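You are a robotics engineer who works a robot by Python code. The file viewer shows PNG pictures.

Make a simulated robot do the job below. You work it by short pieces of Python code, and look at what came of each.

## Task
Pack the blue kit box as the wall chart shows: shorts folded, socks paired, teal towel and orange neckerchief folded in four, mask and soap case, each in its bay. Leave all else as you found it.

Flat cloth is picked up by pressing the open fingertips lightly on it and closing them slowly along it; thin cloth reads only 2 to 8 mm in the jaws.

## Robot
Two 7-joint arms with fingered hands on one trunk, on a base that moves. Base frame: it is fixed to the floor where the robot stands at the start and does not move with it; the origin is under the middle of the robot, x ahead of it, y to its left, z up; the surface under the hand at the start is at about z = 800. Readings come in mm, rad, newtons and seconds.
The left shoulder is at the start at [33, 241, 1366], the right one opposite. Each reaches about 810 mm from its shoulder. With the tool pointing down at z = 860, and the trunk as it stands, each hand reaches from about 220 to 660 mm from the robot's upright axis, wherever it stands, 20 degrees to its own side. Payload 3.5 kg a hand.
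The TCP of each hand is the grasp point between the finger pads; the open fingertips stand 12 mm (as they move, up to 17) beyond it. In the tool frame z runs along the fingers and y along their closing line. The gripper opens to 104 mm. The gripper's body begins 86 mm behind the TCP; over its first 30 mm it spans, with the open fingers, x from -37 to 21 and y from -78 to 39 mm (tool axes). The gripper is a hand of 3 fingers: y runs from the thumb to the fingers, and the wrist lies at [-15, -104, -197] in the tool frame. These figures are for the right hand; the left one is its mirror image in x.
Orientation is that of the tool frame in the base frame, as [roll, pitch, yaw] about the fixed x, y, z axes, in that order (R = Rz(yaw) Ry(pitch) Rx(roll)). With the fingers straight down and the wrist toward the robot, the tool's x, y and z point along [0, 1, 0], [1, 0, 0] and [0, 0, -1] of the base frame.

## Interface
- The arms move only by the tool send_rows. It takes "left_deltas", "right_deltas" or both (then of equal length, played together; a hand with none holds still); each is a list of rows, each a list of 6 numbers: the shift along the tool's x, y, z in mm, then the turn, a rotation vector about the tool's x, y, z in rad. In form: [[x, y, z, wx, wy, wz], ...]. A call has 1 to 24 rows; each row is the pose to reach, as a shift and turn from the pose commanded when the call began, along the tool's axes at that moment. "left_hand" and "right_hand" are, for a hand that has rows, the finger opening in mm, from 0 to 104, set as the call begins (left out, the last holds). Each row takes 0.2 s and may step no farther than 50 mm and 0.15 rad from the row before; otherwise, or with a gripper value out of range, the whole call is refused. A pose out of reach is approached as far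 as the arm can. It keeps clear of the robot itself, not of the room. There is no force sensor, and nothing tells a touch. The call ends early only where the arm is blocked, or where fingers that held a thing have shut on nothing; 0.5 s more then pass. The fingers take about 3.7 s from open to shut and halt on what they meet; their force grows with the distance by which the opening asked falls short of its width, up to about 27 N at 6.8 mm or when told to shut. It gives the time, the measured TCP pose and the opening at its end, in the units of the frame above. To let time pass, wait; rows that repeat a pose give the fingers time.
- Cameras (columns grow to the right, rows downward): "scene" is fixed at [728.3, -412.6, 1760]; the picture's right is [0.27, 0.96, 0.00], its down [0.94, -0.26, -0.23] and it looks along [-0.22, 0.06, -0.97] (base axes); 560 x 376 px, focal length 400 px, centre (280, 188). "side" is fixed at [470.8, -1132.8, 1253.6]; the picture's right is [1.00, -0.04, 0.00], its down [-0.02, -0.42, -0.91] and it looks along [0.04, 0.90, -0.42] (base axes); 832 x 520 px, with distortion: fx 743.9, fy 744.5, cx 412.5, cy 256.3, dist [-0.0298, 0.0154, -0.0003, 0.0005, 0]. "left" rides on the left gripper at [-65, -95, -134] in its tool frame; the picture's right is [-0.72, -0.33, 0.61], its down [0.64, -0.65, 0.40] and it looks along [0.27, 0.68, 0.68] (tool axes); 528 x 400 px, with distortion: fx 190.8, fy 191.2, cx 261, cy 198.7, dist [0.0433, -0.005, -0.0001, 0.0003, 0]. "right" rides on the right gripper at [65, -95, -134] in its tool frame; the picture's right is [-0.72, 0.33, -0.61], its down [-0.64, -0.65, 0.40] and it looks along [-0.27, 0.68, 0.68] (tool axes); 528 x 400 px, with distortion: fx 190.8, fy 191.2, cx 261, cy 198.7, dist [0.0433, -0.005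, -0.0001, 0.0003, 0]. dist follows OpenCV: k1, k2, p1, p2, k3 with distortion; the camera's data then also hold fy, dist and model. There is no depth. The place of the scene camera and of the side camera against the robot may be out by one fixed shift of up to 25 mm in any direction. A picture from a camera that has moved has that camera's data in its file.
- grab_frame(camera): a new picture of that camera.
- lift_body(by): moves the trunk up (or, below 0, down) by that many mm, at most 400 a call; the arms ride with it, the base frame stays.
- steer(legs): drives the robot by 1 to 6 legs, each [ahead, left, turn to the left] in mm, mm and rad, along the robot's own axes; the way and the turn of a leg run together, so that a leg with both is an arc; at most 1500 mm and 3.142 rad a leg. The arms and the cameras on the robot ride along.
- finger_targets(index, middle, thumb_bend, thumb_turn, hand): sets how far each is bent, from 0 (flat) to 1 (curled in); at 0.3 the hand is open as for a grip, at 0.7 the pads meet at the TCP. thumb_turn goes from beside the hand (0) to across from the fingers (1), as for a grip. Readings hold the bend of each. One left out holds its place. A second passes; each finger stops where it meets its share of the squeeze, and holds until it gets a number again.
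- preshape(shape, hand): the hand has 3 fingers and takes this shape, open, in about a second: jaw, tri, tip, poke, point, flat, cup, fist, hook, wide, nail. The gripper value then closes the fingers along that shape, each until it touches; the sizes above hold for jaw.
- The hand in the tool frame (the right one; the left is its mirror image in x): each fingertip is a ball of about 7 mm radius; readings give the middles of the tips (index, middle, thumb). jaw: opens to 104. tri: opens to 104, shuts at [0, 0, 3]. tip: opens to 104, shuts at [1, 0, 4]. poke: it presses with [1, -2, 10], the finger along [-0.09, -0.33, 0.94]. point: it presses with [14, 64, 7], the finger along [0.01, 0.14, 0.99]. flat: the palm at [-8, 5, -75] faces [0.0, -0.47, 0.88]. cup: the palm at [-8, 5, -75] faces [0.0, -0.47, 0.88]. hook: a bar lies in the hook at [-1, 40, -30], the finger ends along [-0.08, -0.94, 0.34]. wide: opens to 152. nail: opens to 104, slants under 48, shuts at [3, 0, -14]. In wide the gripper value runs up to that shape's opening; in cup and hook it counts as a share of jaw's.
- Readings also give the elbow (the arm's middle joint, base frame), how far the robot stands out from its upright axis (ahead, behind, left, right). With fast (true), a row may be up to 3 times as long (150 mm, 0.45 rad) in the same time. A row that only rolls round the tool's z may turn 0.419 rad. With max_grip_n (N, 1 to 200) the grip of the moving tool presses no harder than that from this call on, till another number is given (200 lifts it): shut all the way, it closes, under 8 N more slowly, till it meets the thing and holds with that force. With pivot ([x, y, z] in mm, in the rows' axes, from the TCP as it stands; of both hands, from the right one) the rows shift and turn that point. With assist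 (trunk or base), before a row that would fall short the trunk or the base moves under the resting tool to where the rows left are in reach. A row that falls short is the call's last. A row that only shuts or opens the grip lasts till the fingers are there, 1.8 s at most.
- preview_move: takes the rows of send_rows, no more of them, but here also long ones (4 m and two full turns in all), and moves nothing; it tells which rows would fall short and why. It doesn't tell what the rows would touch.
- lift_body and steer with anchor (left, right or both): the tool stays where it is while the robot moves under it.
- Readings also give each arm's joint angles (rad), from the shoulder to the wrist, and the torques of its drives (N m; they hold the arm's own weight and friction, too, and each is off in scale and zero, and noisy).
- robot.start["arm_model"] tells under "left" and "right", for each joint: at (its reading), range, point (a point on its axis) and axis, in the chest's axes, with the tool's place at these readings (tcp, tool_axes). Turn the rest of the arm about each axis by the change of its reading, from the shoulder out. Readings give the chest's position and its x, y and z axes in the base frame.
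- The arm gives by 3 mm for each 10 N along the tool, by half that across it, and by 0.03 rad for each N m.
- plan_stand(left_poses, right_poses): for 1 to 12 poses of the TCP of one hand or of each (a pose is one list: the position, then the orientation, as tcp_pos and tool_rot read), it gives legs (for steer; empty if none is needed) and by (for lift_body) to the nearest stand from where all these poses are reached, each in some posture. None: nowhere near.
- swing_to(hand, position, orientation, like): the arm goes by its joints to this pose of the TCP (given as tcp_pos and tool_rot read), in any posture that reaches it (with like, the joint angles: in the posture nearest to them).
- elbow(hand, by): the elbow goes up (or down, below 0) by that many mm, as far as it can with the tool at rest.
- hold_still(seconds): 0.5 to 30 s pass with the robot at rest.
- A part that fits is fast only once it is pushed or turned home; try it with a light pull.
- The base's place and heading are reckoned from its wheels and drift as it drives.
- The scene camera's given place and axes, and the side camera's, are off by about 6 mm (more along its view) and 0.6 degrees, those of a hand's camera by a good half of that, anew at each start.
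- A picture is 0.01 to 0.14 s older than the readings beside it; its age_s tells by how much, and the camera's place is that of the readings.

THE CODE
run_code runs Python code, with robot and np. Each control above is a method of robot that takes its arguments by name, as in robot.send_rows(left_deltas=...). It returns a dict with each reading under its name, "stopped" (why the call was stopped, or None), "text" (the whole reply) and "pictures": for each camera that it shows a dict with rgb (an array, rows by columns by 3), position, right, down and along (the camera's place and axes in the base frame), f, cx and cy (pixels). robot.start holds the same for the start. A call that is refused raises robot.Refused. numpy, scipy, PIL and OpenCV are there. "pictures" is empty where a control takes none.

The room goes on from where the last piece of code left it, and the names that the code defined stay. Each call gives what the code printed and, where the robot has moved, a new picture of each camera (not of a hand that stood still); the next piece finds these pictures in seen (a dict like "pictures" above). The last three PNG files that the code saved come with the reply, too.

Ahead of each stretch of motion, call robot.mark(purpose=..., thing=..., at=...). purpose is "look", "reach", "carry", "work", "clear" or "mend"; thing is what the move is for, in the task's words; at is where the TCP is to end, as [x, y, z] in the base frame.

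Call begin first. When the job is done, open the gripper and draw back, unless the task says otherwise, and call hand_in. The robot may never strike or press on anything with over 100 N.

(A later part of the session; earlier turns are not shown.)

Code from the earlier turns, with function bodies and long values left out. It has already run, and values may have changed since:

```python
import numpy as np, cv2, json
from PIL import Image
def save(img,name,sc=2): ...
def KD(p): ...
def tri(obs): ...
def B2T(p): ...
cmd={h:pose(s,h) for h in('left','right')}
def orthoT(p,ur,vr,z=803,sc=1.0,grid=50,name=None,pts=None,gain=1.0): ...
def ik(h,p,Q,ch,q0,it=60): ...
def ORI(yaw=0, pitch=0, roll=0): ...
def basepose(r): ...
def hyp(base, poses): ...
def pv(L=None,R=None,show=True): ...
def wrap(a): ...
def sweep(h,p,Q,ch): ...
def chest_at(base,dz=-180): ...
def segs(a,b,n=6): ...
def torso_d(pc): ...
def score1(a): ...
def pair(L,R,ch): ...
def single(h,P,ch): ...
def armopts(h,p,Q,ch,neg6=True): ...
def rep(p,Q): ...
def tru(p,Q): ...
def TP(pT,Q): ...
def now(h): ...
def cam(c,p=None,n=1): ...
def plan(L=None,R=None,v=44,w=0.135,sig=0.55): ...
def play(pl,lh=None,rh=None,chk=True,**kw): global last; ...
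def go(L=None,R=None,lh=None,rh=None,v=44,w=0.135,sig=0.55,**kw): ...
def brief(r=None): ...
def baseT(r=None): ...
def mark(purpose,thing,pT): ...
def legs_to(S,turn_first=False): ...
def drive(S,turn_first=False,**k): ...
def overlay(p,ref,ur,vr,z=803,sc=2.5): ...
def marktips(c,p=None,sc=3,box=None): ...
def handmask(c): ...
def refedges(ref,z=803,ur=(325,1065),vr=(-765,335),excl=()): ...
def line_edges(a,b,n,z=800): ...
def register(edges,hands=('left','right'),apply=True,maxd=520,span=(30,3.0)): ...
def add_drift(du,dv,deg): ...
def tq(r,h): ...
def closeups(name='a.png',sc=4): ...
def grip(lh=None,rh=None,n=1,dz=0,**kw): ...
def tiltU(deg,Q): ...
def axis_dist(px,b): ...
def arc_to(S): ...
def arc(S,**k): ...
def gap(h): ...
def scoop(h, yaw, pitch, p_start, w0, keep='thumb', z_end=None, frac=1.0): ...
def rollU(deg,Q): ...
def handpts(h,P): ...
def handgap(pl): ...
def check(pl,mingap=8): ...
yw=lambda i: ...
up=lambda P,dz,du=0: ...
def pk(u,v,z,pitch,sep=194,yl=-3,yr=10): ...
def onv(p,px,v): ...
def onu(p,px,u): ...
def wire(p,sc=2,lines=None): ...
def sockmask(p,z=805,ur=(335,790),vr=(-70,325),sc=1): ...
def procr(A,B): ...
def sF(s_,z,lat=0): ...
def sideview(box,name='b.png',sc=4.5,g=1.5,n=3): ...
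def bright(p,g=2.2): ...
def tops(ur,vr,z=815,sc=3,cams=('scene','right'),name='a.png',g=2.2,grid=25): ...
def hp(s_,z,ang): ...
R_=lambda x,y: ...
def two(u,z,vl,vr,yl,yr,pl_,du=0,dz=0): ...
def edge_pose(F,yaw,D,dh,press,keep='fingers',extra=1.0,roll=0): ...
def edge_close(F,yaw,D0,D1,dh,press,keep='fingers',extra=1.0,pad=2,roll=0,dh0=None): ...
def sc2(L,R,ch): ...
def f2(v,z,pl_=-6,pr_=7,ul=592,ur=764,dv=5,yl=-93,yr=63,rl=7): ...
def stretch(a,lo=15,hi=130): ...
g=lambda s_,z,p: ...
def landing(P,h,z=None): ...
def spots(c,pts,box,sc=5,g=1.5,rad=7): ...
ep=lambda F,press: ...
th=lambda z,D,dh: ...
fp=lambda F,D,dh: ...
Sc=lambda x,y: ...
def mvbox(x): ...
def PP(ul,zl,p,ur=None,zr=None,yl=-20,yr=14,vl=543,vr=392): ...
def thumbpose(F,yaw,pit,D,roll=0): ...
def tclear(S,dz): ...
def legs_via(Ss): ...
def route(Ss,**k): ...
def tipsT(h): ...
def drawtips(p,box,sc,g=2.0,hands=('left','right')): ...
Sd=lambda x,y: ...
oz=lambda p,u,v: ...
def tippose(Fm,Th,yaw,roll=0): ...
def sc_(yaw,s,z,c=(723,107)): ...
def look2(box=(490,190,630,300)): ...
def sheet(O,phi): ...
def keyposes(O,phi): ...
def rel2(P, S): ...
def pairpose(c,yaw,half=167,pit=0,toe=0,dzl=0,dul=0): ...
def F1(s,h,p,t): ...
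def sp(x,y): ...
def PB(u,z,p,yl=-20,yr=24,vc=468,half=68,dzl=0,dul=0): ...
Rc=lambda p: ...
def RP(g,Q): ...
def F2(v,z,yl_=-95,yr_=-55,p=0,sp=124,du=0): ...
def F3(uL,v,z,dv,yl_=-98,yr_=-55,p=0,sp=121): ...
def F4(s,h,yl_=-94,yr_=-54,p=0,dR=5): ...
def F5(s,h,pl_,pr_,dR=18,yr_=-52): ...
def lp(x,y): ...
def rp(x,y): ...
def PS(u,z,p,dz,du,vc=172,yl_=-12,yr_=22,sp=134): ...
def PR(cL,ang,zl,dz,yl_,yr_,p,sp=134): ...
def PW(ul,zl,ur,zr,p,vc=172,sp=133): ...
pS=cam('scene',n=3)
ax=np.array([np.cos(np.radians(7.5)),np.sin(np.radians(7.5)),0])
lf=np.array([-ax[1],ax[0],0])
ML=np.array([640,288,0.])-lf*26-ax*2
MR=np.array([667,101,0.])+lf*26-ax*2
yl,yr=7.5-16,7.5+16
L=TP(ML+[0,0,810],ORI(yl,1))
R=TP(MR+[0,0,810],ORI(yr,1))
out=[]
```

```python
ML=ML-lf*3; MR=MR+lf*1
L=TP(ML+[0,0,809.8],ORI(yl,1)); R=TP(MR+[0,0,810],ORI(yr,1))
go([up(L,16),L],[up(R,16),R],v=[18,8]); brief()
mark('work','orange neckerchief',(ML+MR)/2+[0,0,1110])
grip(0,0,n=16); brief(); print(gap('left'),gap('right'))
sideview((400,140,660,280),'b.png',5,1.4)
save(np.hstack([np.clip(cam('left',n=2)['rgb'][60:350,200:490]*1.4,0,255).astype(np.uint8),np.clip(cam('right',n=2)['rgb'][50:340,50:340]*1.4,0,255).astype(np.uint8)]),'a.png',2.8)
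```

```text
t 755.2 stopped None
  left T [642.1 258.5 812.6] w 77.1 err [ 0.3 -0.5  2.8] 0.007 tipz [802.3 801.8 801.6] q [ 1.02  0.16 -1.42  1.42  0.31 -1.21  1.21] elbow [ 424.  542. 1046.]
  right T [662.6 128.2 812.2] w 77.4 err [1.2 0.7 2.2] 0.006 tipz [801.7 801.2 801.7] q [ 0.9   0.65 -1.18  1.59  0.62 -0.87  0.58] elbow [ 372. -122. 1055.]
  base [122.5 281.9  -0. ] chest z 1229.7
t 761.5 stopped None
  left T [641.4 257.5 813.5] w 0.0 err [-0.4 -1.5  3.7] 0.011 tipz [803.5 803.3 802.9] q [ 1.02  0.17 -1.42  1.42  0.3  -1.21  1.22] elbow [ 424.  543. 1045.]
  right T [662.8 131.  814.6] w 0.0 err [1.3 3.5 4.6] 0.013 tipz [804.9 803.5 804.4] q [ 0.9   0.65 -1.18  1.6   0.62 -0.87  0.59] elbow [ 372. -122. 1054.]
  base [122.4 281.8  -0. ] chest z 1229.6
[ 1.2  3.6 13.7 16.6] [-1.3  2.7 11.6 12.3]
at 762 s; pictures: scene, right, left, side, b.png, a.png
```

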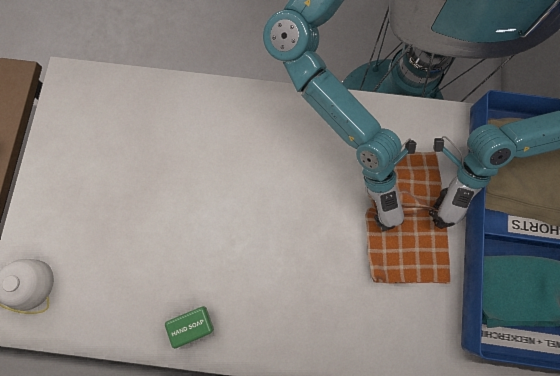

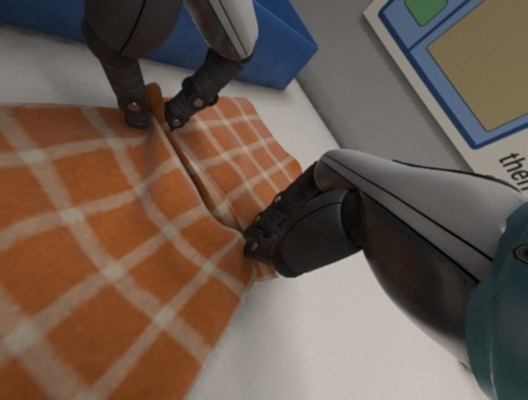

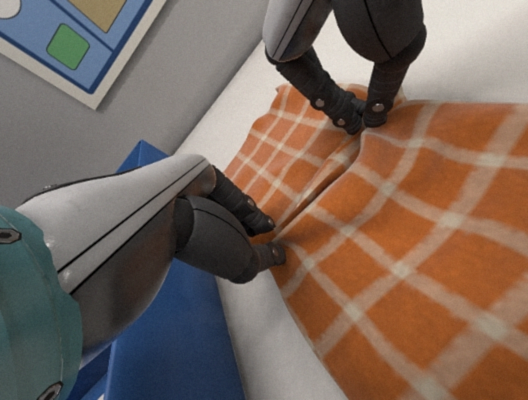

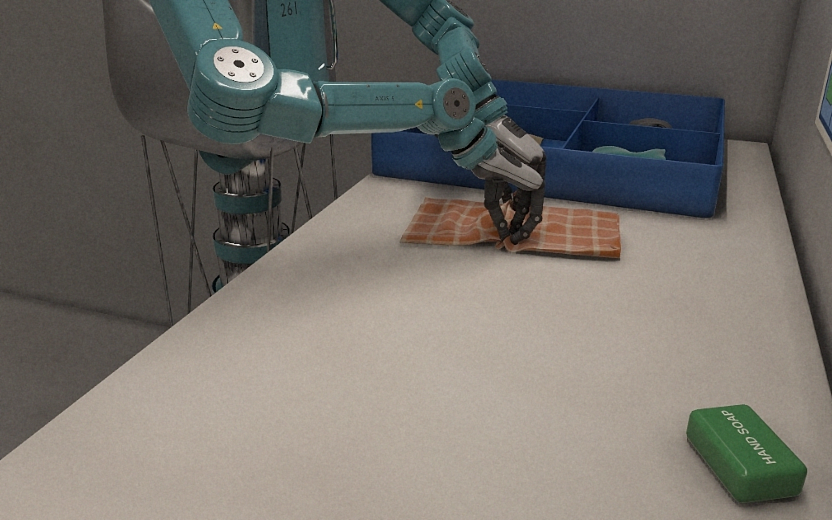

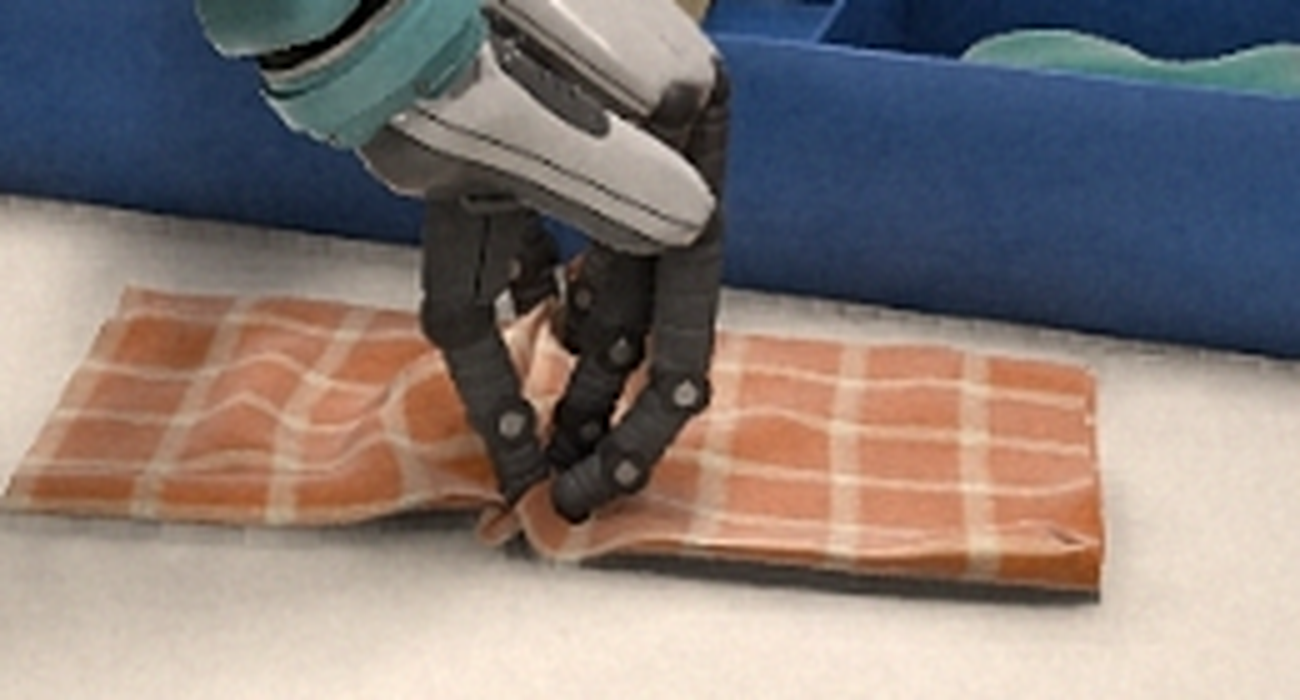

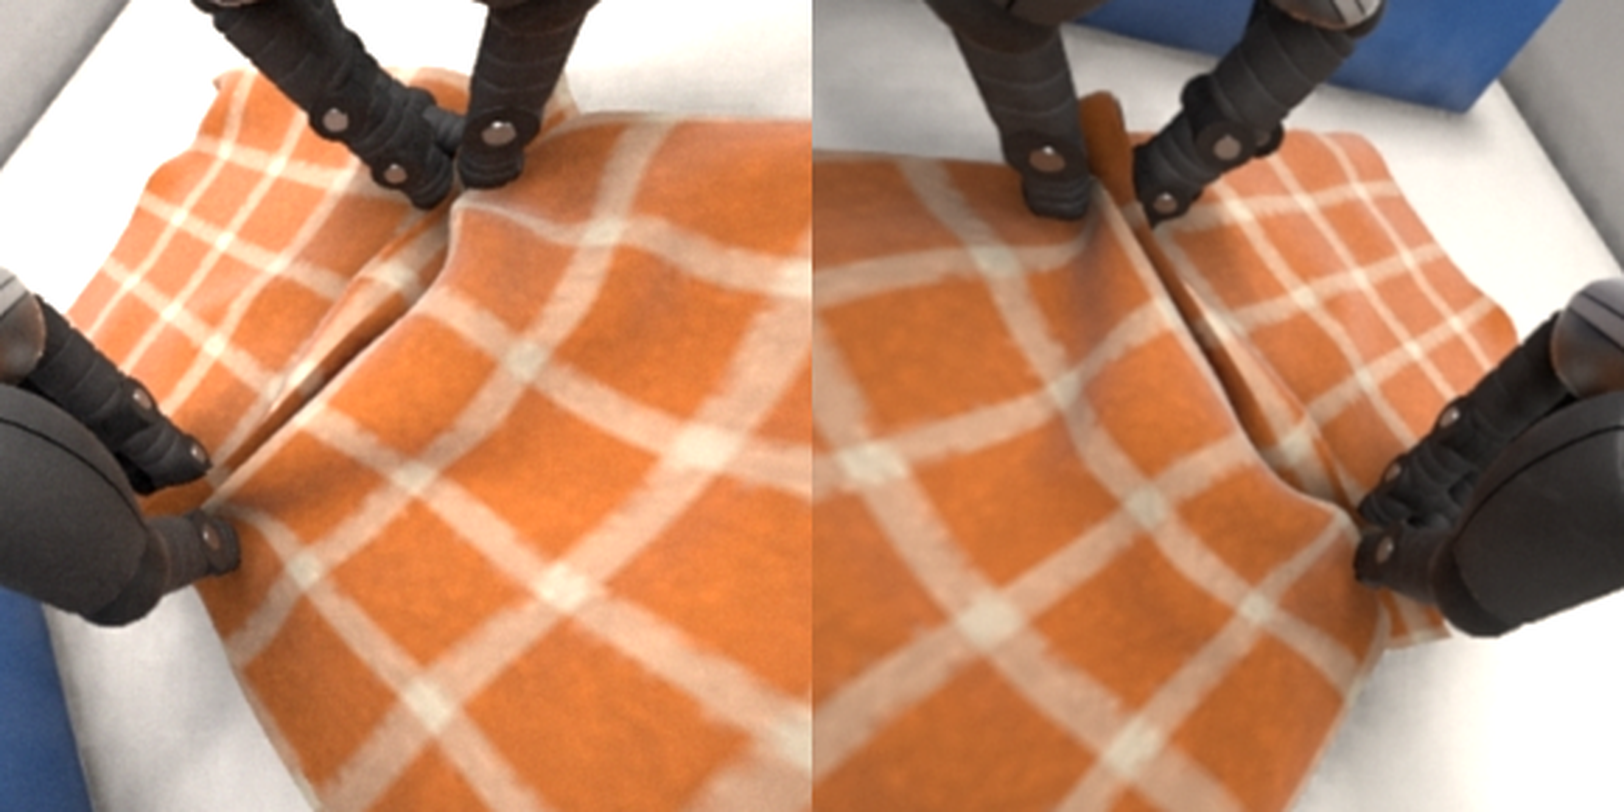

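```python
go([TP(ML+[0,0,825],ORI(yl,1)),TP(ML+lf*3+[0,0,895],ORI(yl,5))],[TP(MR+[0,0,825],ORI(yr,1)),TP(MR-lf*2+[0,0,895],ORI(yr,5))],v=[9,20]); brief(); print(gap('left'),gap('right'))
sideview((400,100,660,280),'b.png',5,1.4)
save(np.hstack([np.clip(cam('left',n=2)['rgb'][60:350,200:490]*1.4,0,255).astype(np.uint8),np.clip(cam('right',n=2)['rgb'][50:340,50:340]*1.4,0,255).astype(np.uint8)]),'a.png',2.8)
```

```text
t 763.4 stopped None
  left T [641.4 260.7 895.5] w 0.0 err [ 0.  -1.3  0.5] 0.004 tipz [885.5 885.5 884. ] q [ 1.11  0.22 -1.37  1.66  0.34 -1.4   1.23] elbow [ 439.  561. 1071.]
  right T [661.4 128.9 894.9] w 0.0 err [-0.4  3.4 -0.1] 0.005 tipz [885.2 883.7 884.8] q [ 0.97  0.75 -1.12  1.82  0.66 -1.    0.65] elbow [ 373. -146. 1082.]
  base [122.4 281.8  -0. ] chest z 1229.4
[ 1.2  3.6 13.7 16.6] [-1.6  0.6 10.8 10.2]
at 764 s; pictures: scene, right, left, side, b.png, a.png
```

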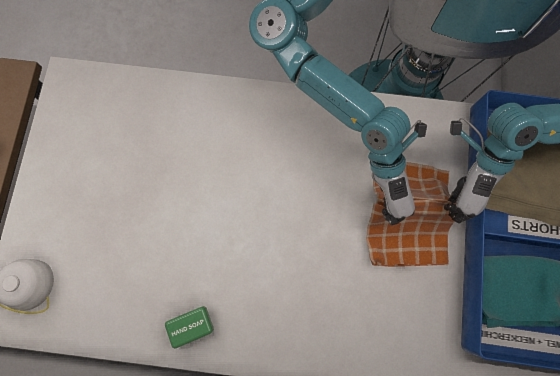

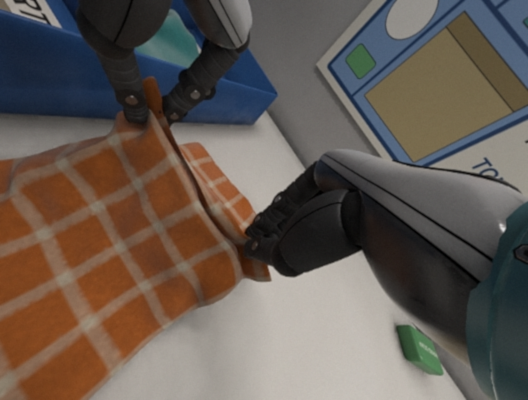

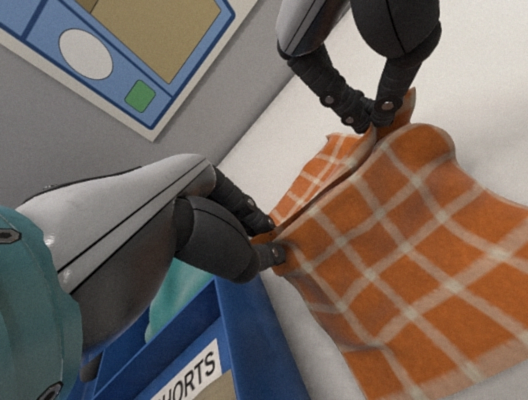

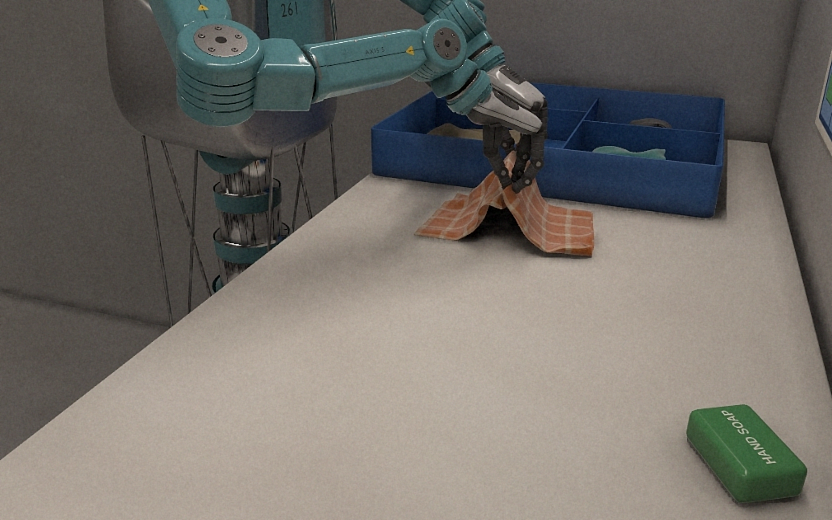

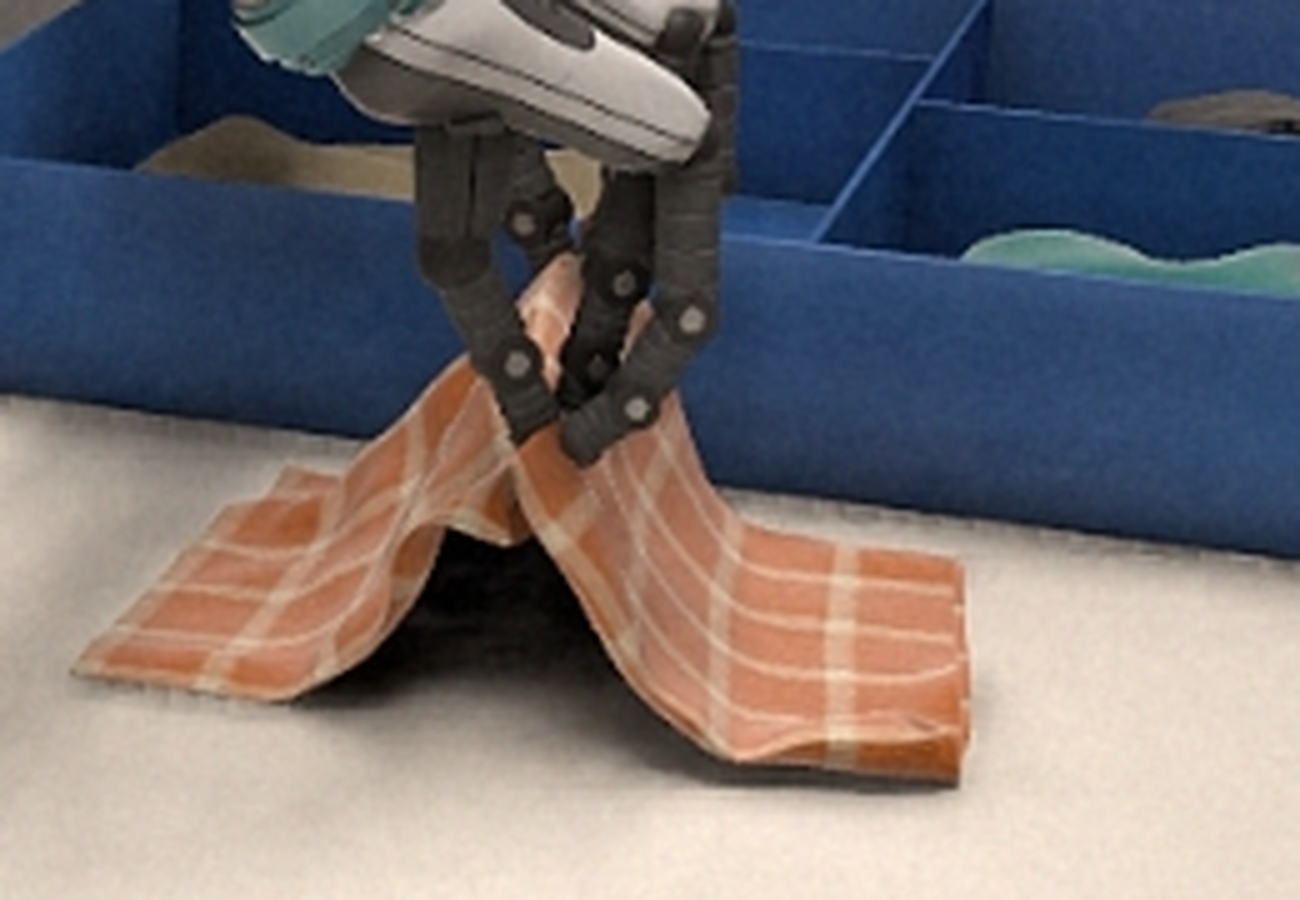

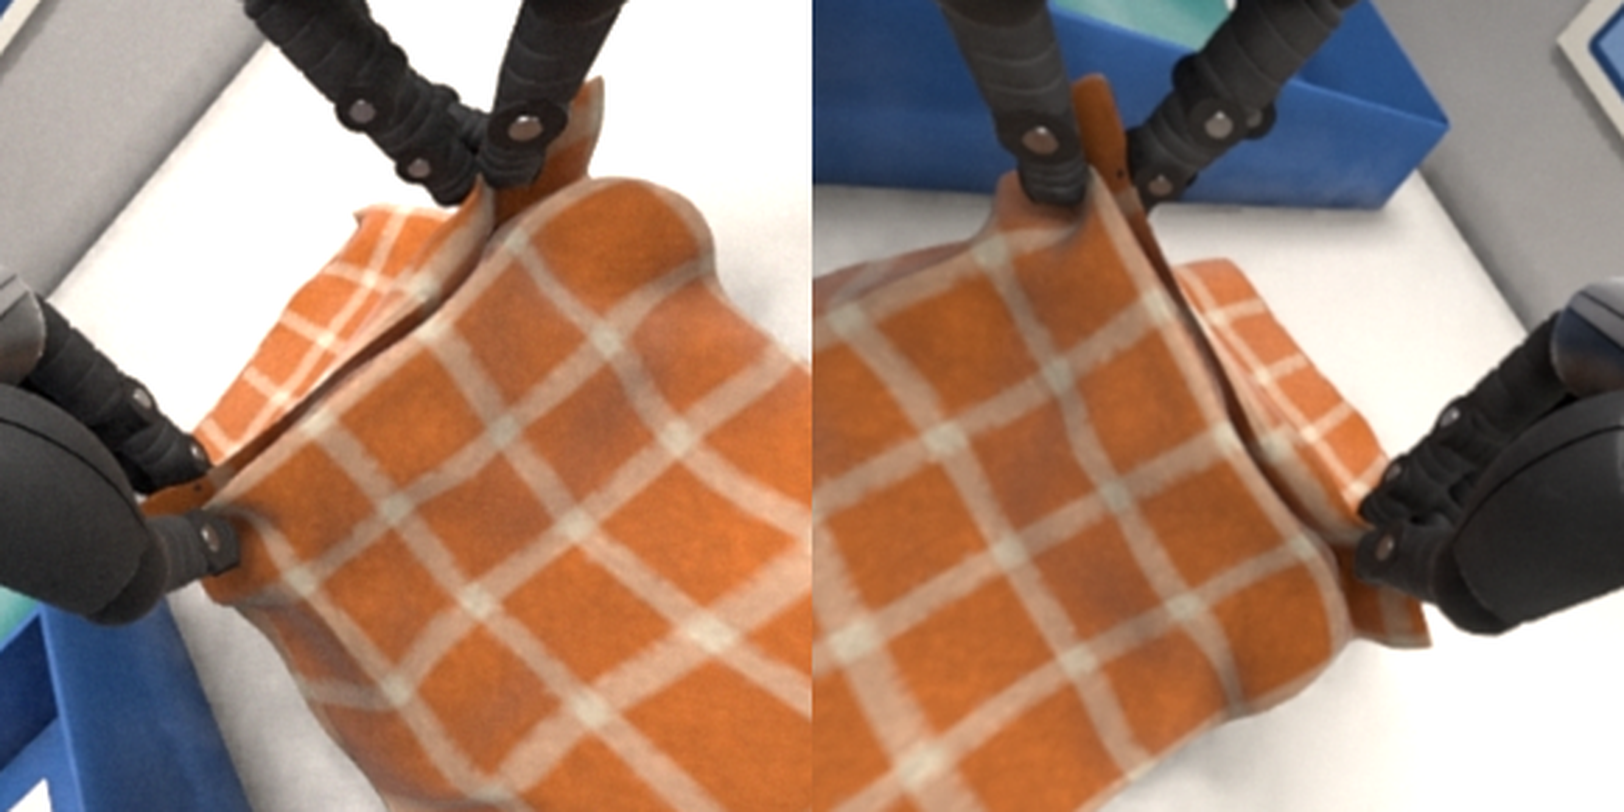

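```python
import inspect
print(brief())
```

```text
t 763.4 stopped None
  left T [641.4 260.7 895.5] w 0.0 err [ 0.  -1.3  0.5] 0.004 tipz [885.5 885.5 884. ] q [ 1.11  0.22 -1.37  1.66  0.34 -1.4   1.23] elbow [ 439.  561. 1071.]
  right T [661.4 128.9 894.9] w 0.0 err [-0.4  3.4 -0.1] 0.005 tipz [885.2 883.7 884.8] q [ 0.97  0.75 -1.12  1.82  0.66 -1.    0.65] elbow [ 373. -146. 1082.]
  base [122.4 281.8  -0. ] chest z 1229.4
None
at 764 s; pictures: none, as the robot has not moved
```

```python
closeups('a.png',3)
sideview((450,60,832,330),'b.png',sc=3.5)
tops((400,900),(20,420),z=815,sc=2,cams=('scene',),name='c.png')
print(gap('left'),gap('right'))
```

```text
[ 1.2  3.6 13.7 16.6] [-1.6  0.6 10.8 10.2]
at 764 s; pictures: a.png, b.png, c.png
```

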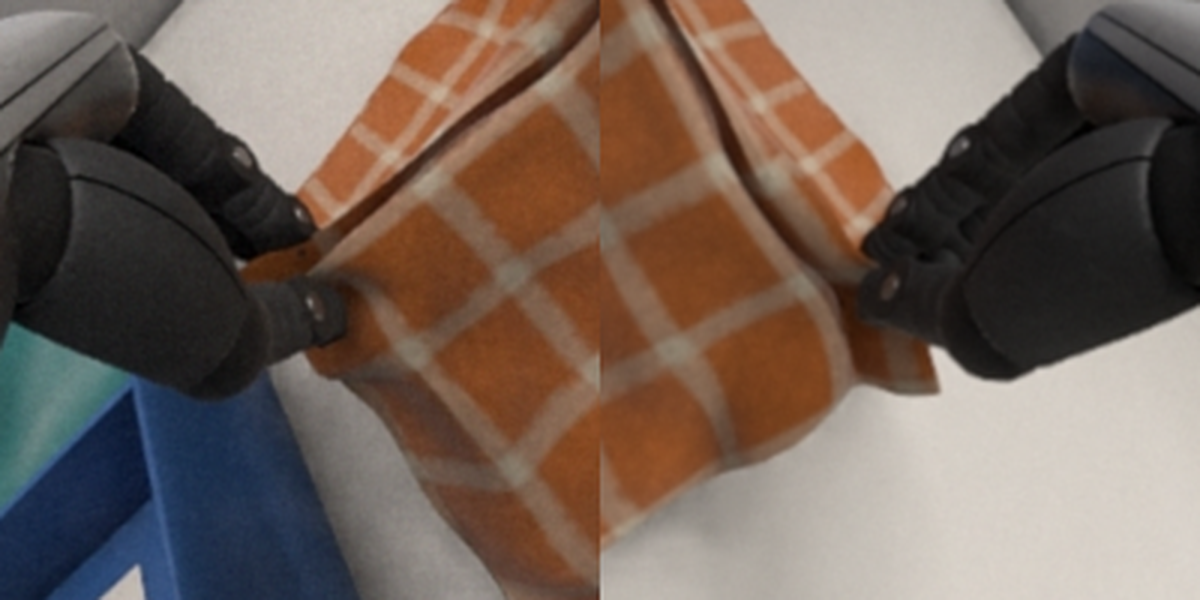

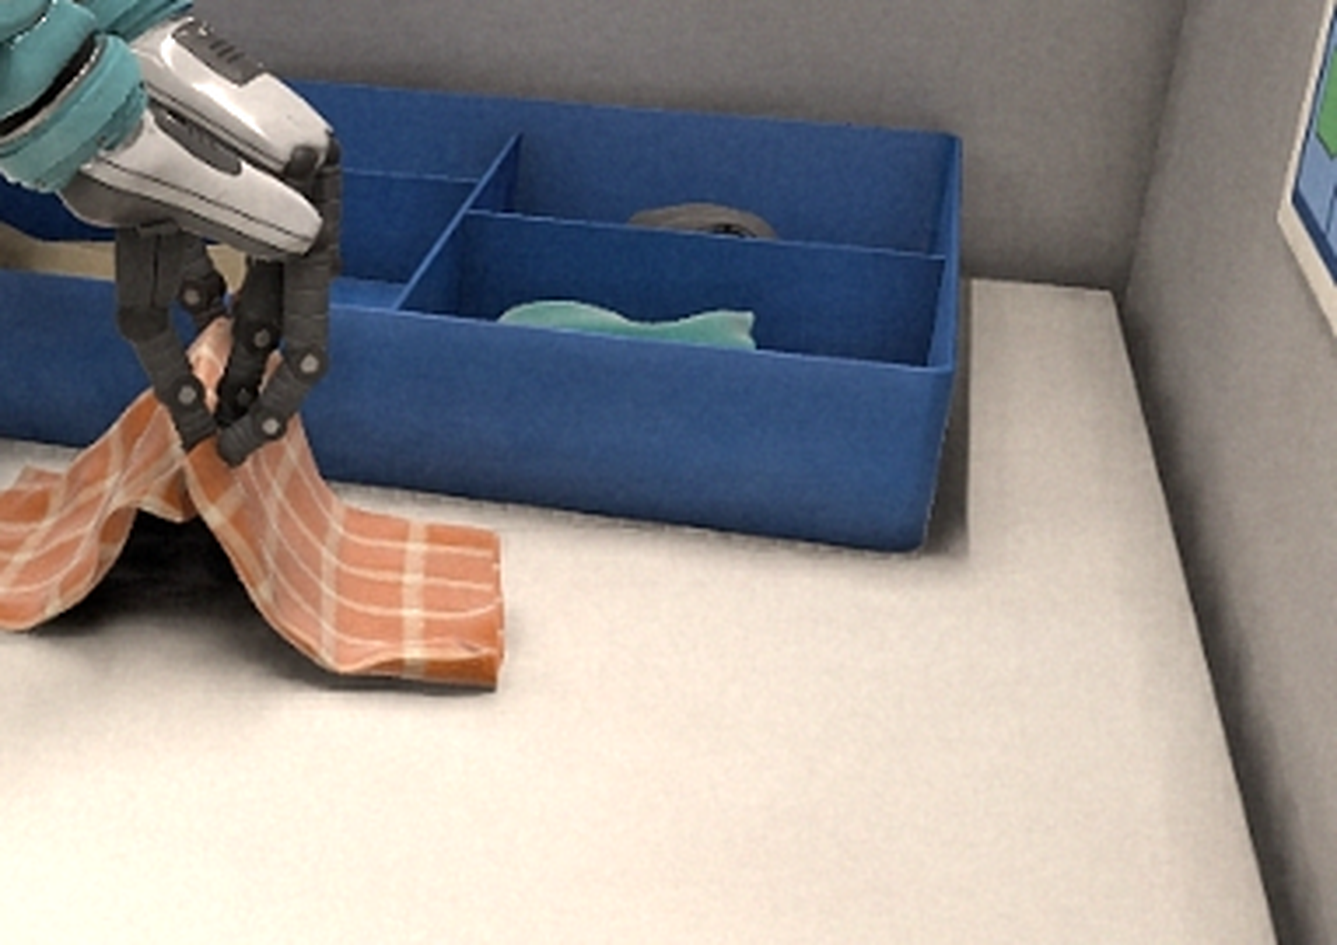

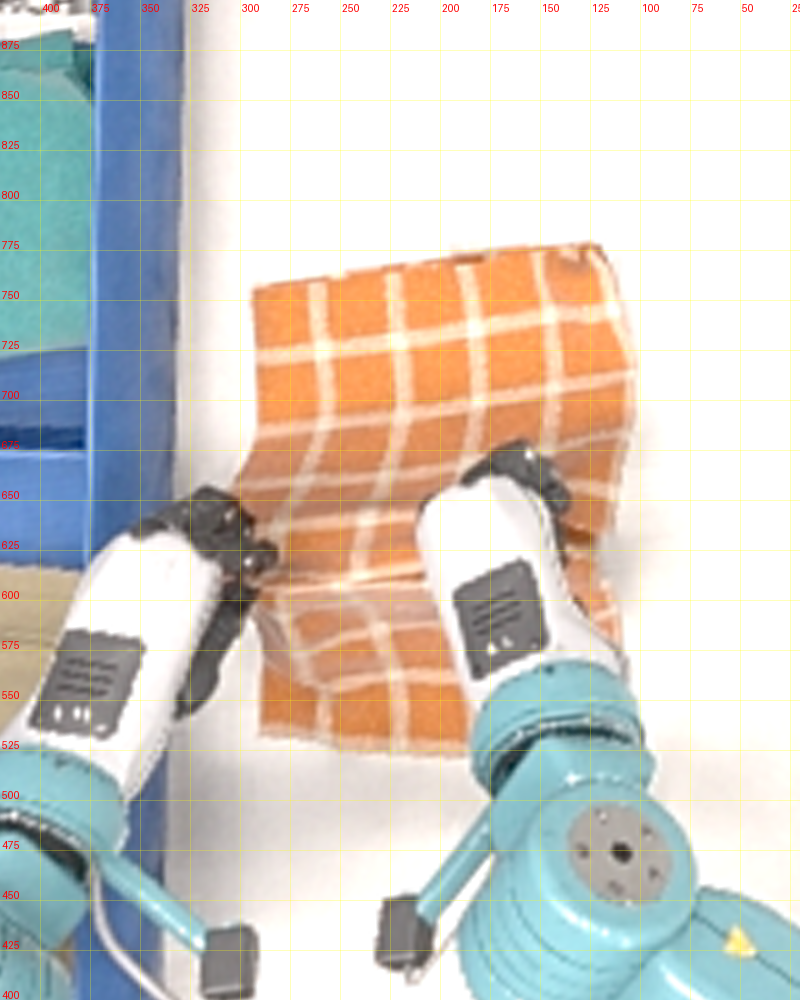

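```python
sideview((400,120,620,280),'b.png',sc=6,g=1.2,n=5)
save(bright(cam('right',n=3),1.3)['rgb'],'a.png',2.4)
save(bright(cam('left',n=3),1.3)['rgb'],'c.png',2.4)
```

```text
at 764 s; pictures: b.png, a.png, c.png
```

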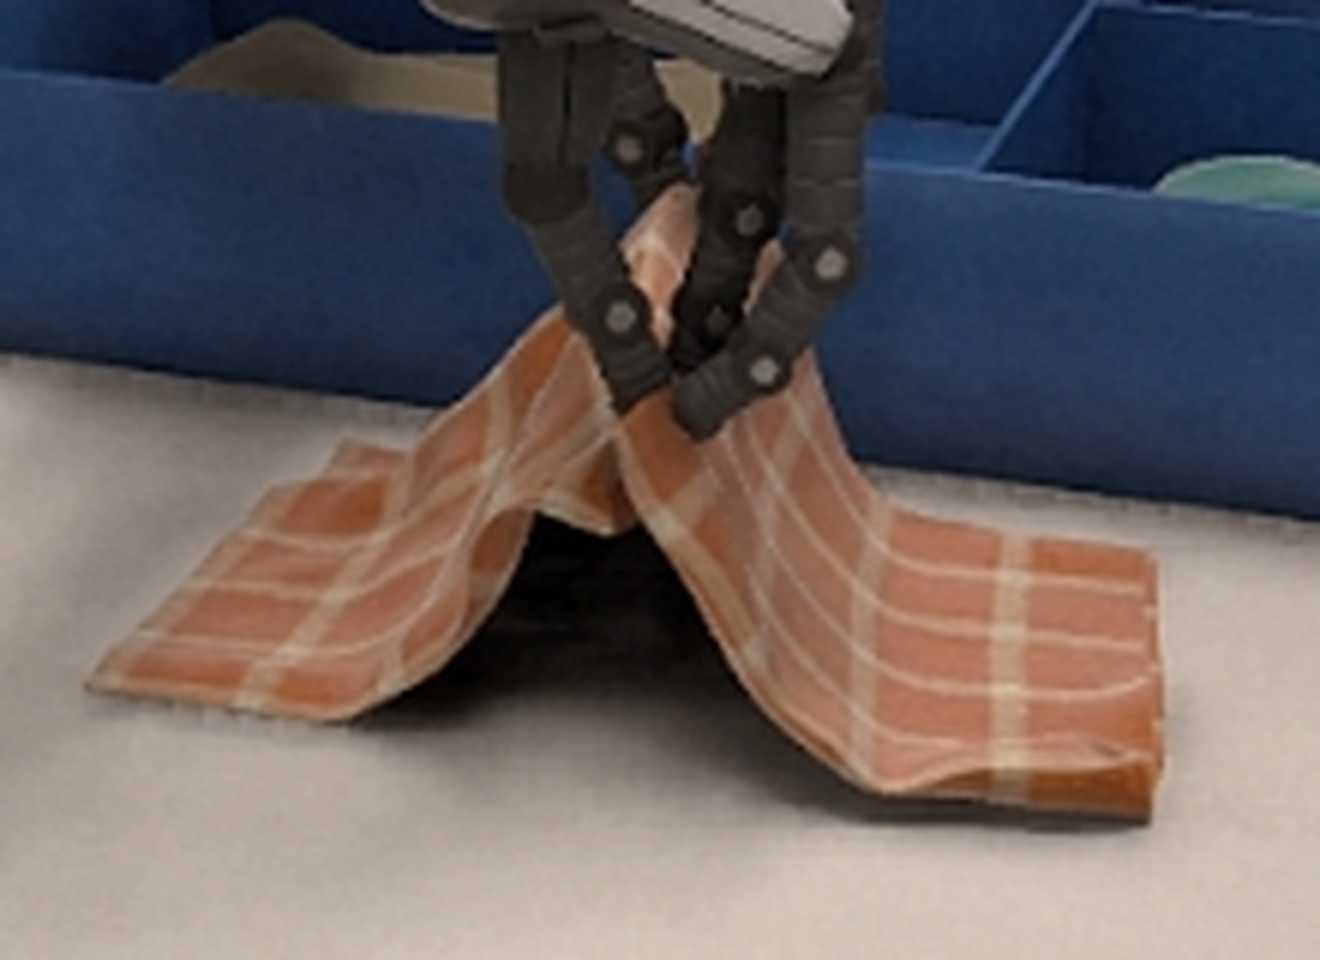

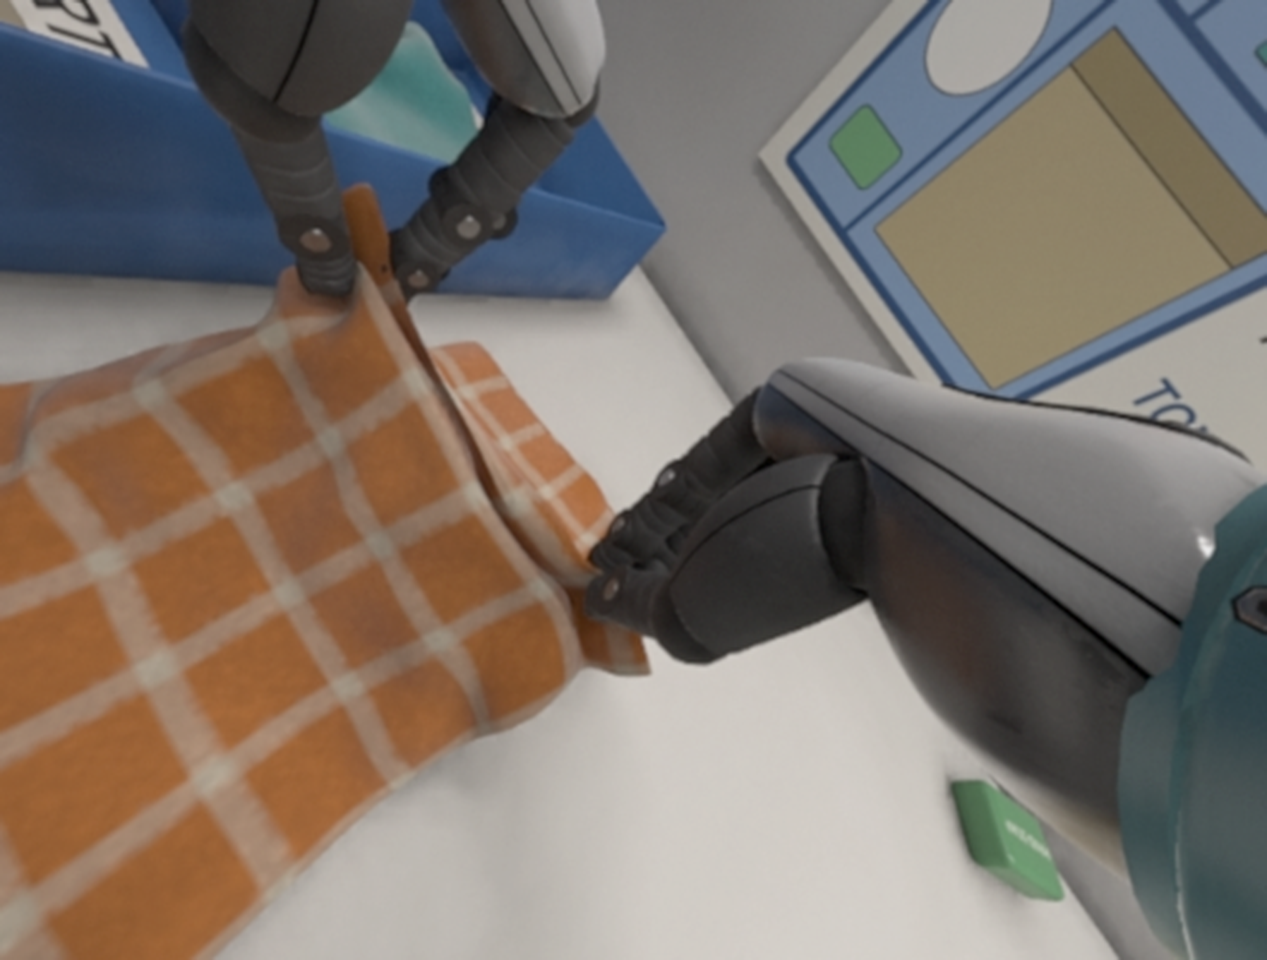

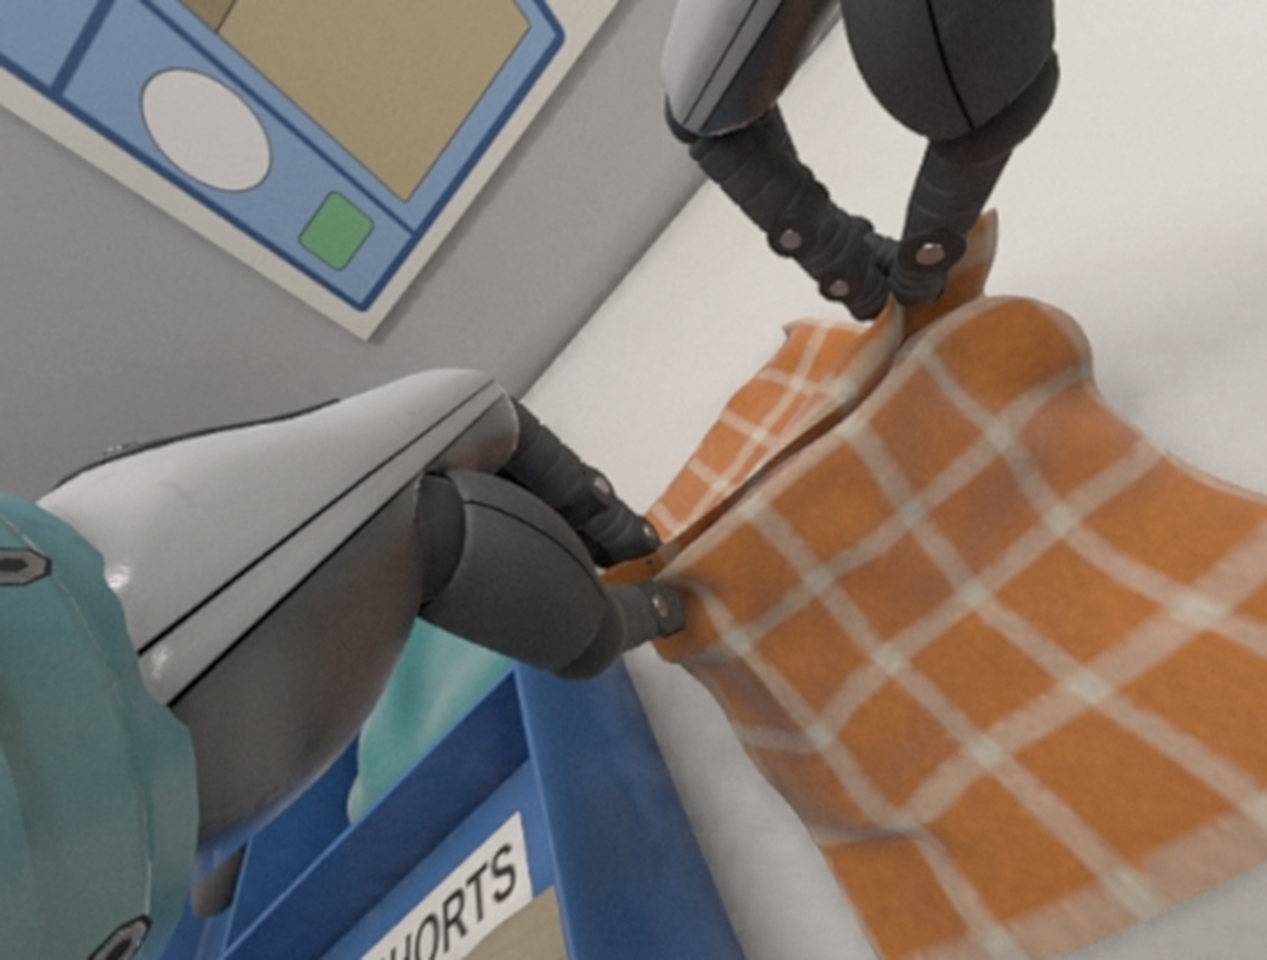

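```python
pl_,pr_,ps_=cam('left'),cam('right'),cam('side')
pairs=[((750,510),(412,385)),((843,425),(472,495)),((925,350),(540,592)),
       ((737,638),(275,335)),((820,578),(328,443)),((910,512),(380,545)),((1000,433),(440,640)),((1088,370),(482,722)),
       ((990,213),(648,672)),((605,577),(360,188)),((790,325),(600,520))]
for a,b in pairs:
    try: print(a,b,tri(pl_,np.array(a)/2.4,pr_,np.array(b)/2.4))
    except Exception as e: print(e); break
print(tipsT('left'),tipsT('right'))
```

```text
tri() takes 1 positional argument but 4 were given
[[640.16086436 255.0875672  892.46737857]
 [644.90966769 267.0101751  892.48433913]
 [627.68327349 263.65191464 890.95025005]] [[658.8545828  134.03817925 892.18346263]
 [664.94201664 119.02270164 890.6872736 ]
 [651.37436577 124.1941429  891.80756166]]
at 764 s; pictures: none, as the robot has not moved
```

```python
for a,b in pairs:
    X,e=tri([(pl_,np.array(a)/2.4),(pr_,np.array(b)/2.4)]); print(a,b,np.round(B2T(X),1),e)
```

```text
(750, 510) (412, 385) [628.8 216.6 893.3] [0.7, 0.7]
(843, 425) (472, 495) [627.6 176.5 891.3] [1.3, 1.3]
(925, 350) (540, 592) [636.4 138.4 879.6] [0.1, 0.1]
(737, 638) (275, 335) [609.5 251.  875.4] [0.3, 0.3]
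(820, 578) (328, 443) [610.7 217.5 863.8] [0.5, 0.5]
(910, 512) (380, 545) [610.1 180.9 857.2] [0.2, 0.2]
(1000, 433) (440, 640) [610.9 143.8 855.2] [0.1, 0.1]
(1088, 370) (482, 722) [609.5 113.8 852.3] [0.7, 0.7]
(990, 213) (648, 672) [649.1  95.  890. ] [0.4, 0.4]
(605, 577) (360, 188) [627.8 261.7 923. ] [0.0, 0.0]
(790, 325) (600, 520) [685.7 148.8 881.5] [5.2, 5.2]
at 764 s; pictures: none, as the robot has not moved
```

```python
mark('mend','orange neckerchief',[661,128,846])
go(L=[up(cmd['left'],-44)],R=[up(cmd['right'],-50)],v=16)
brief()
sideview((400,120,620,300),'b.png',sc=6,g=1.2,n=5)
closeups('a.png',3)
tops((450,850),(40,380),z=815,sc=2.5,cams=('scene',),name='c.png')
```

```text
t 765.0 stopped None
  left T [641.4 260.3 851.8] w 0.0 err [-0.  -1.6  0.8] 0.004 tipz [841.8 841.8 840.3] q [ 1.04  0.21 -1.4   1.57  0.26 -1.3   1.24] elbow [ 427.  556. 1052.]
  right T [661.3 128.8 845.6] w 0.0 err [-0.4  3.3  0.6] 0.007 tipz [835.9 834.3 835.5] q [ 0.89  0.71 -1.14  1.72  0.58 -0.89  0.64] elbow [ 365. -136. 1062.]
  base [122.4 281.8  -0. ] chest z 1229.4
at 765 s; pictures: scene, right, left, side, b.png, a.png, c.png
```

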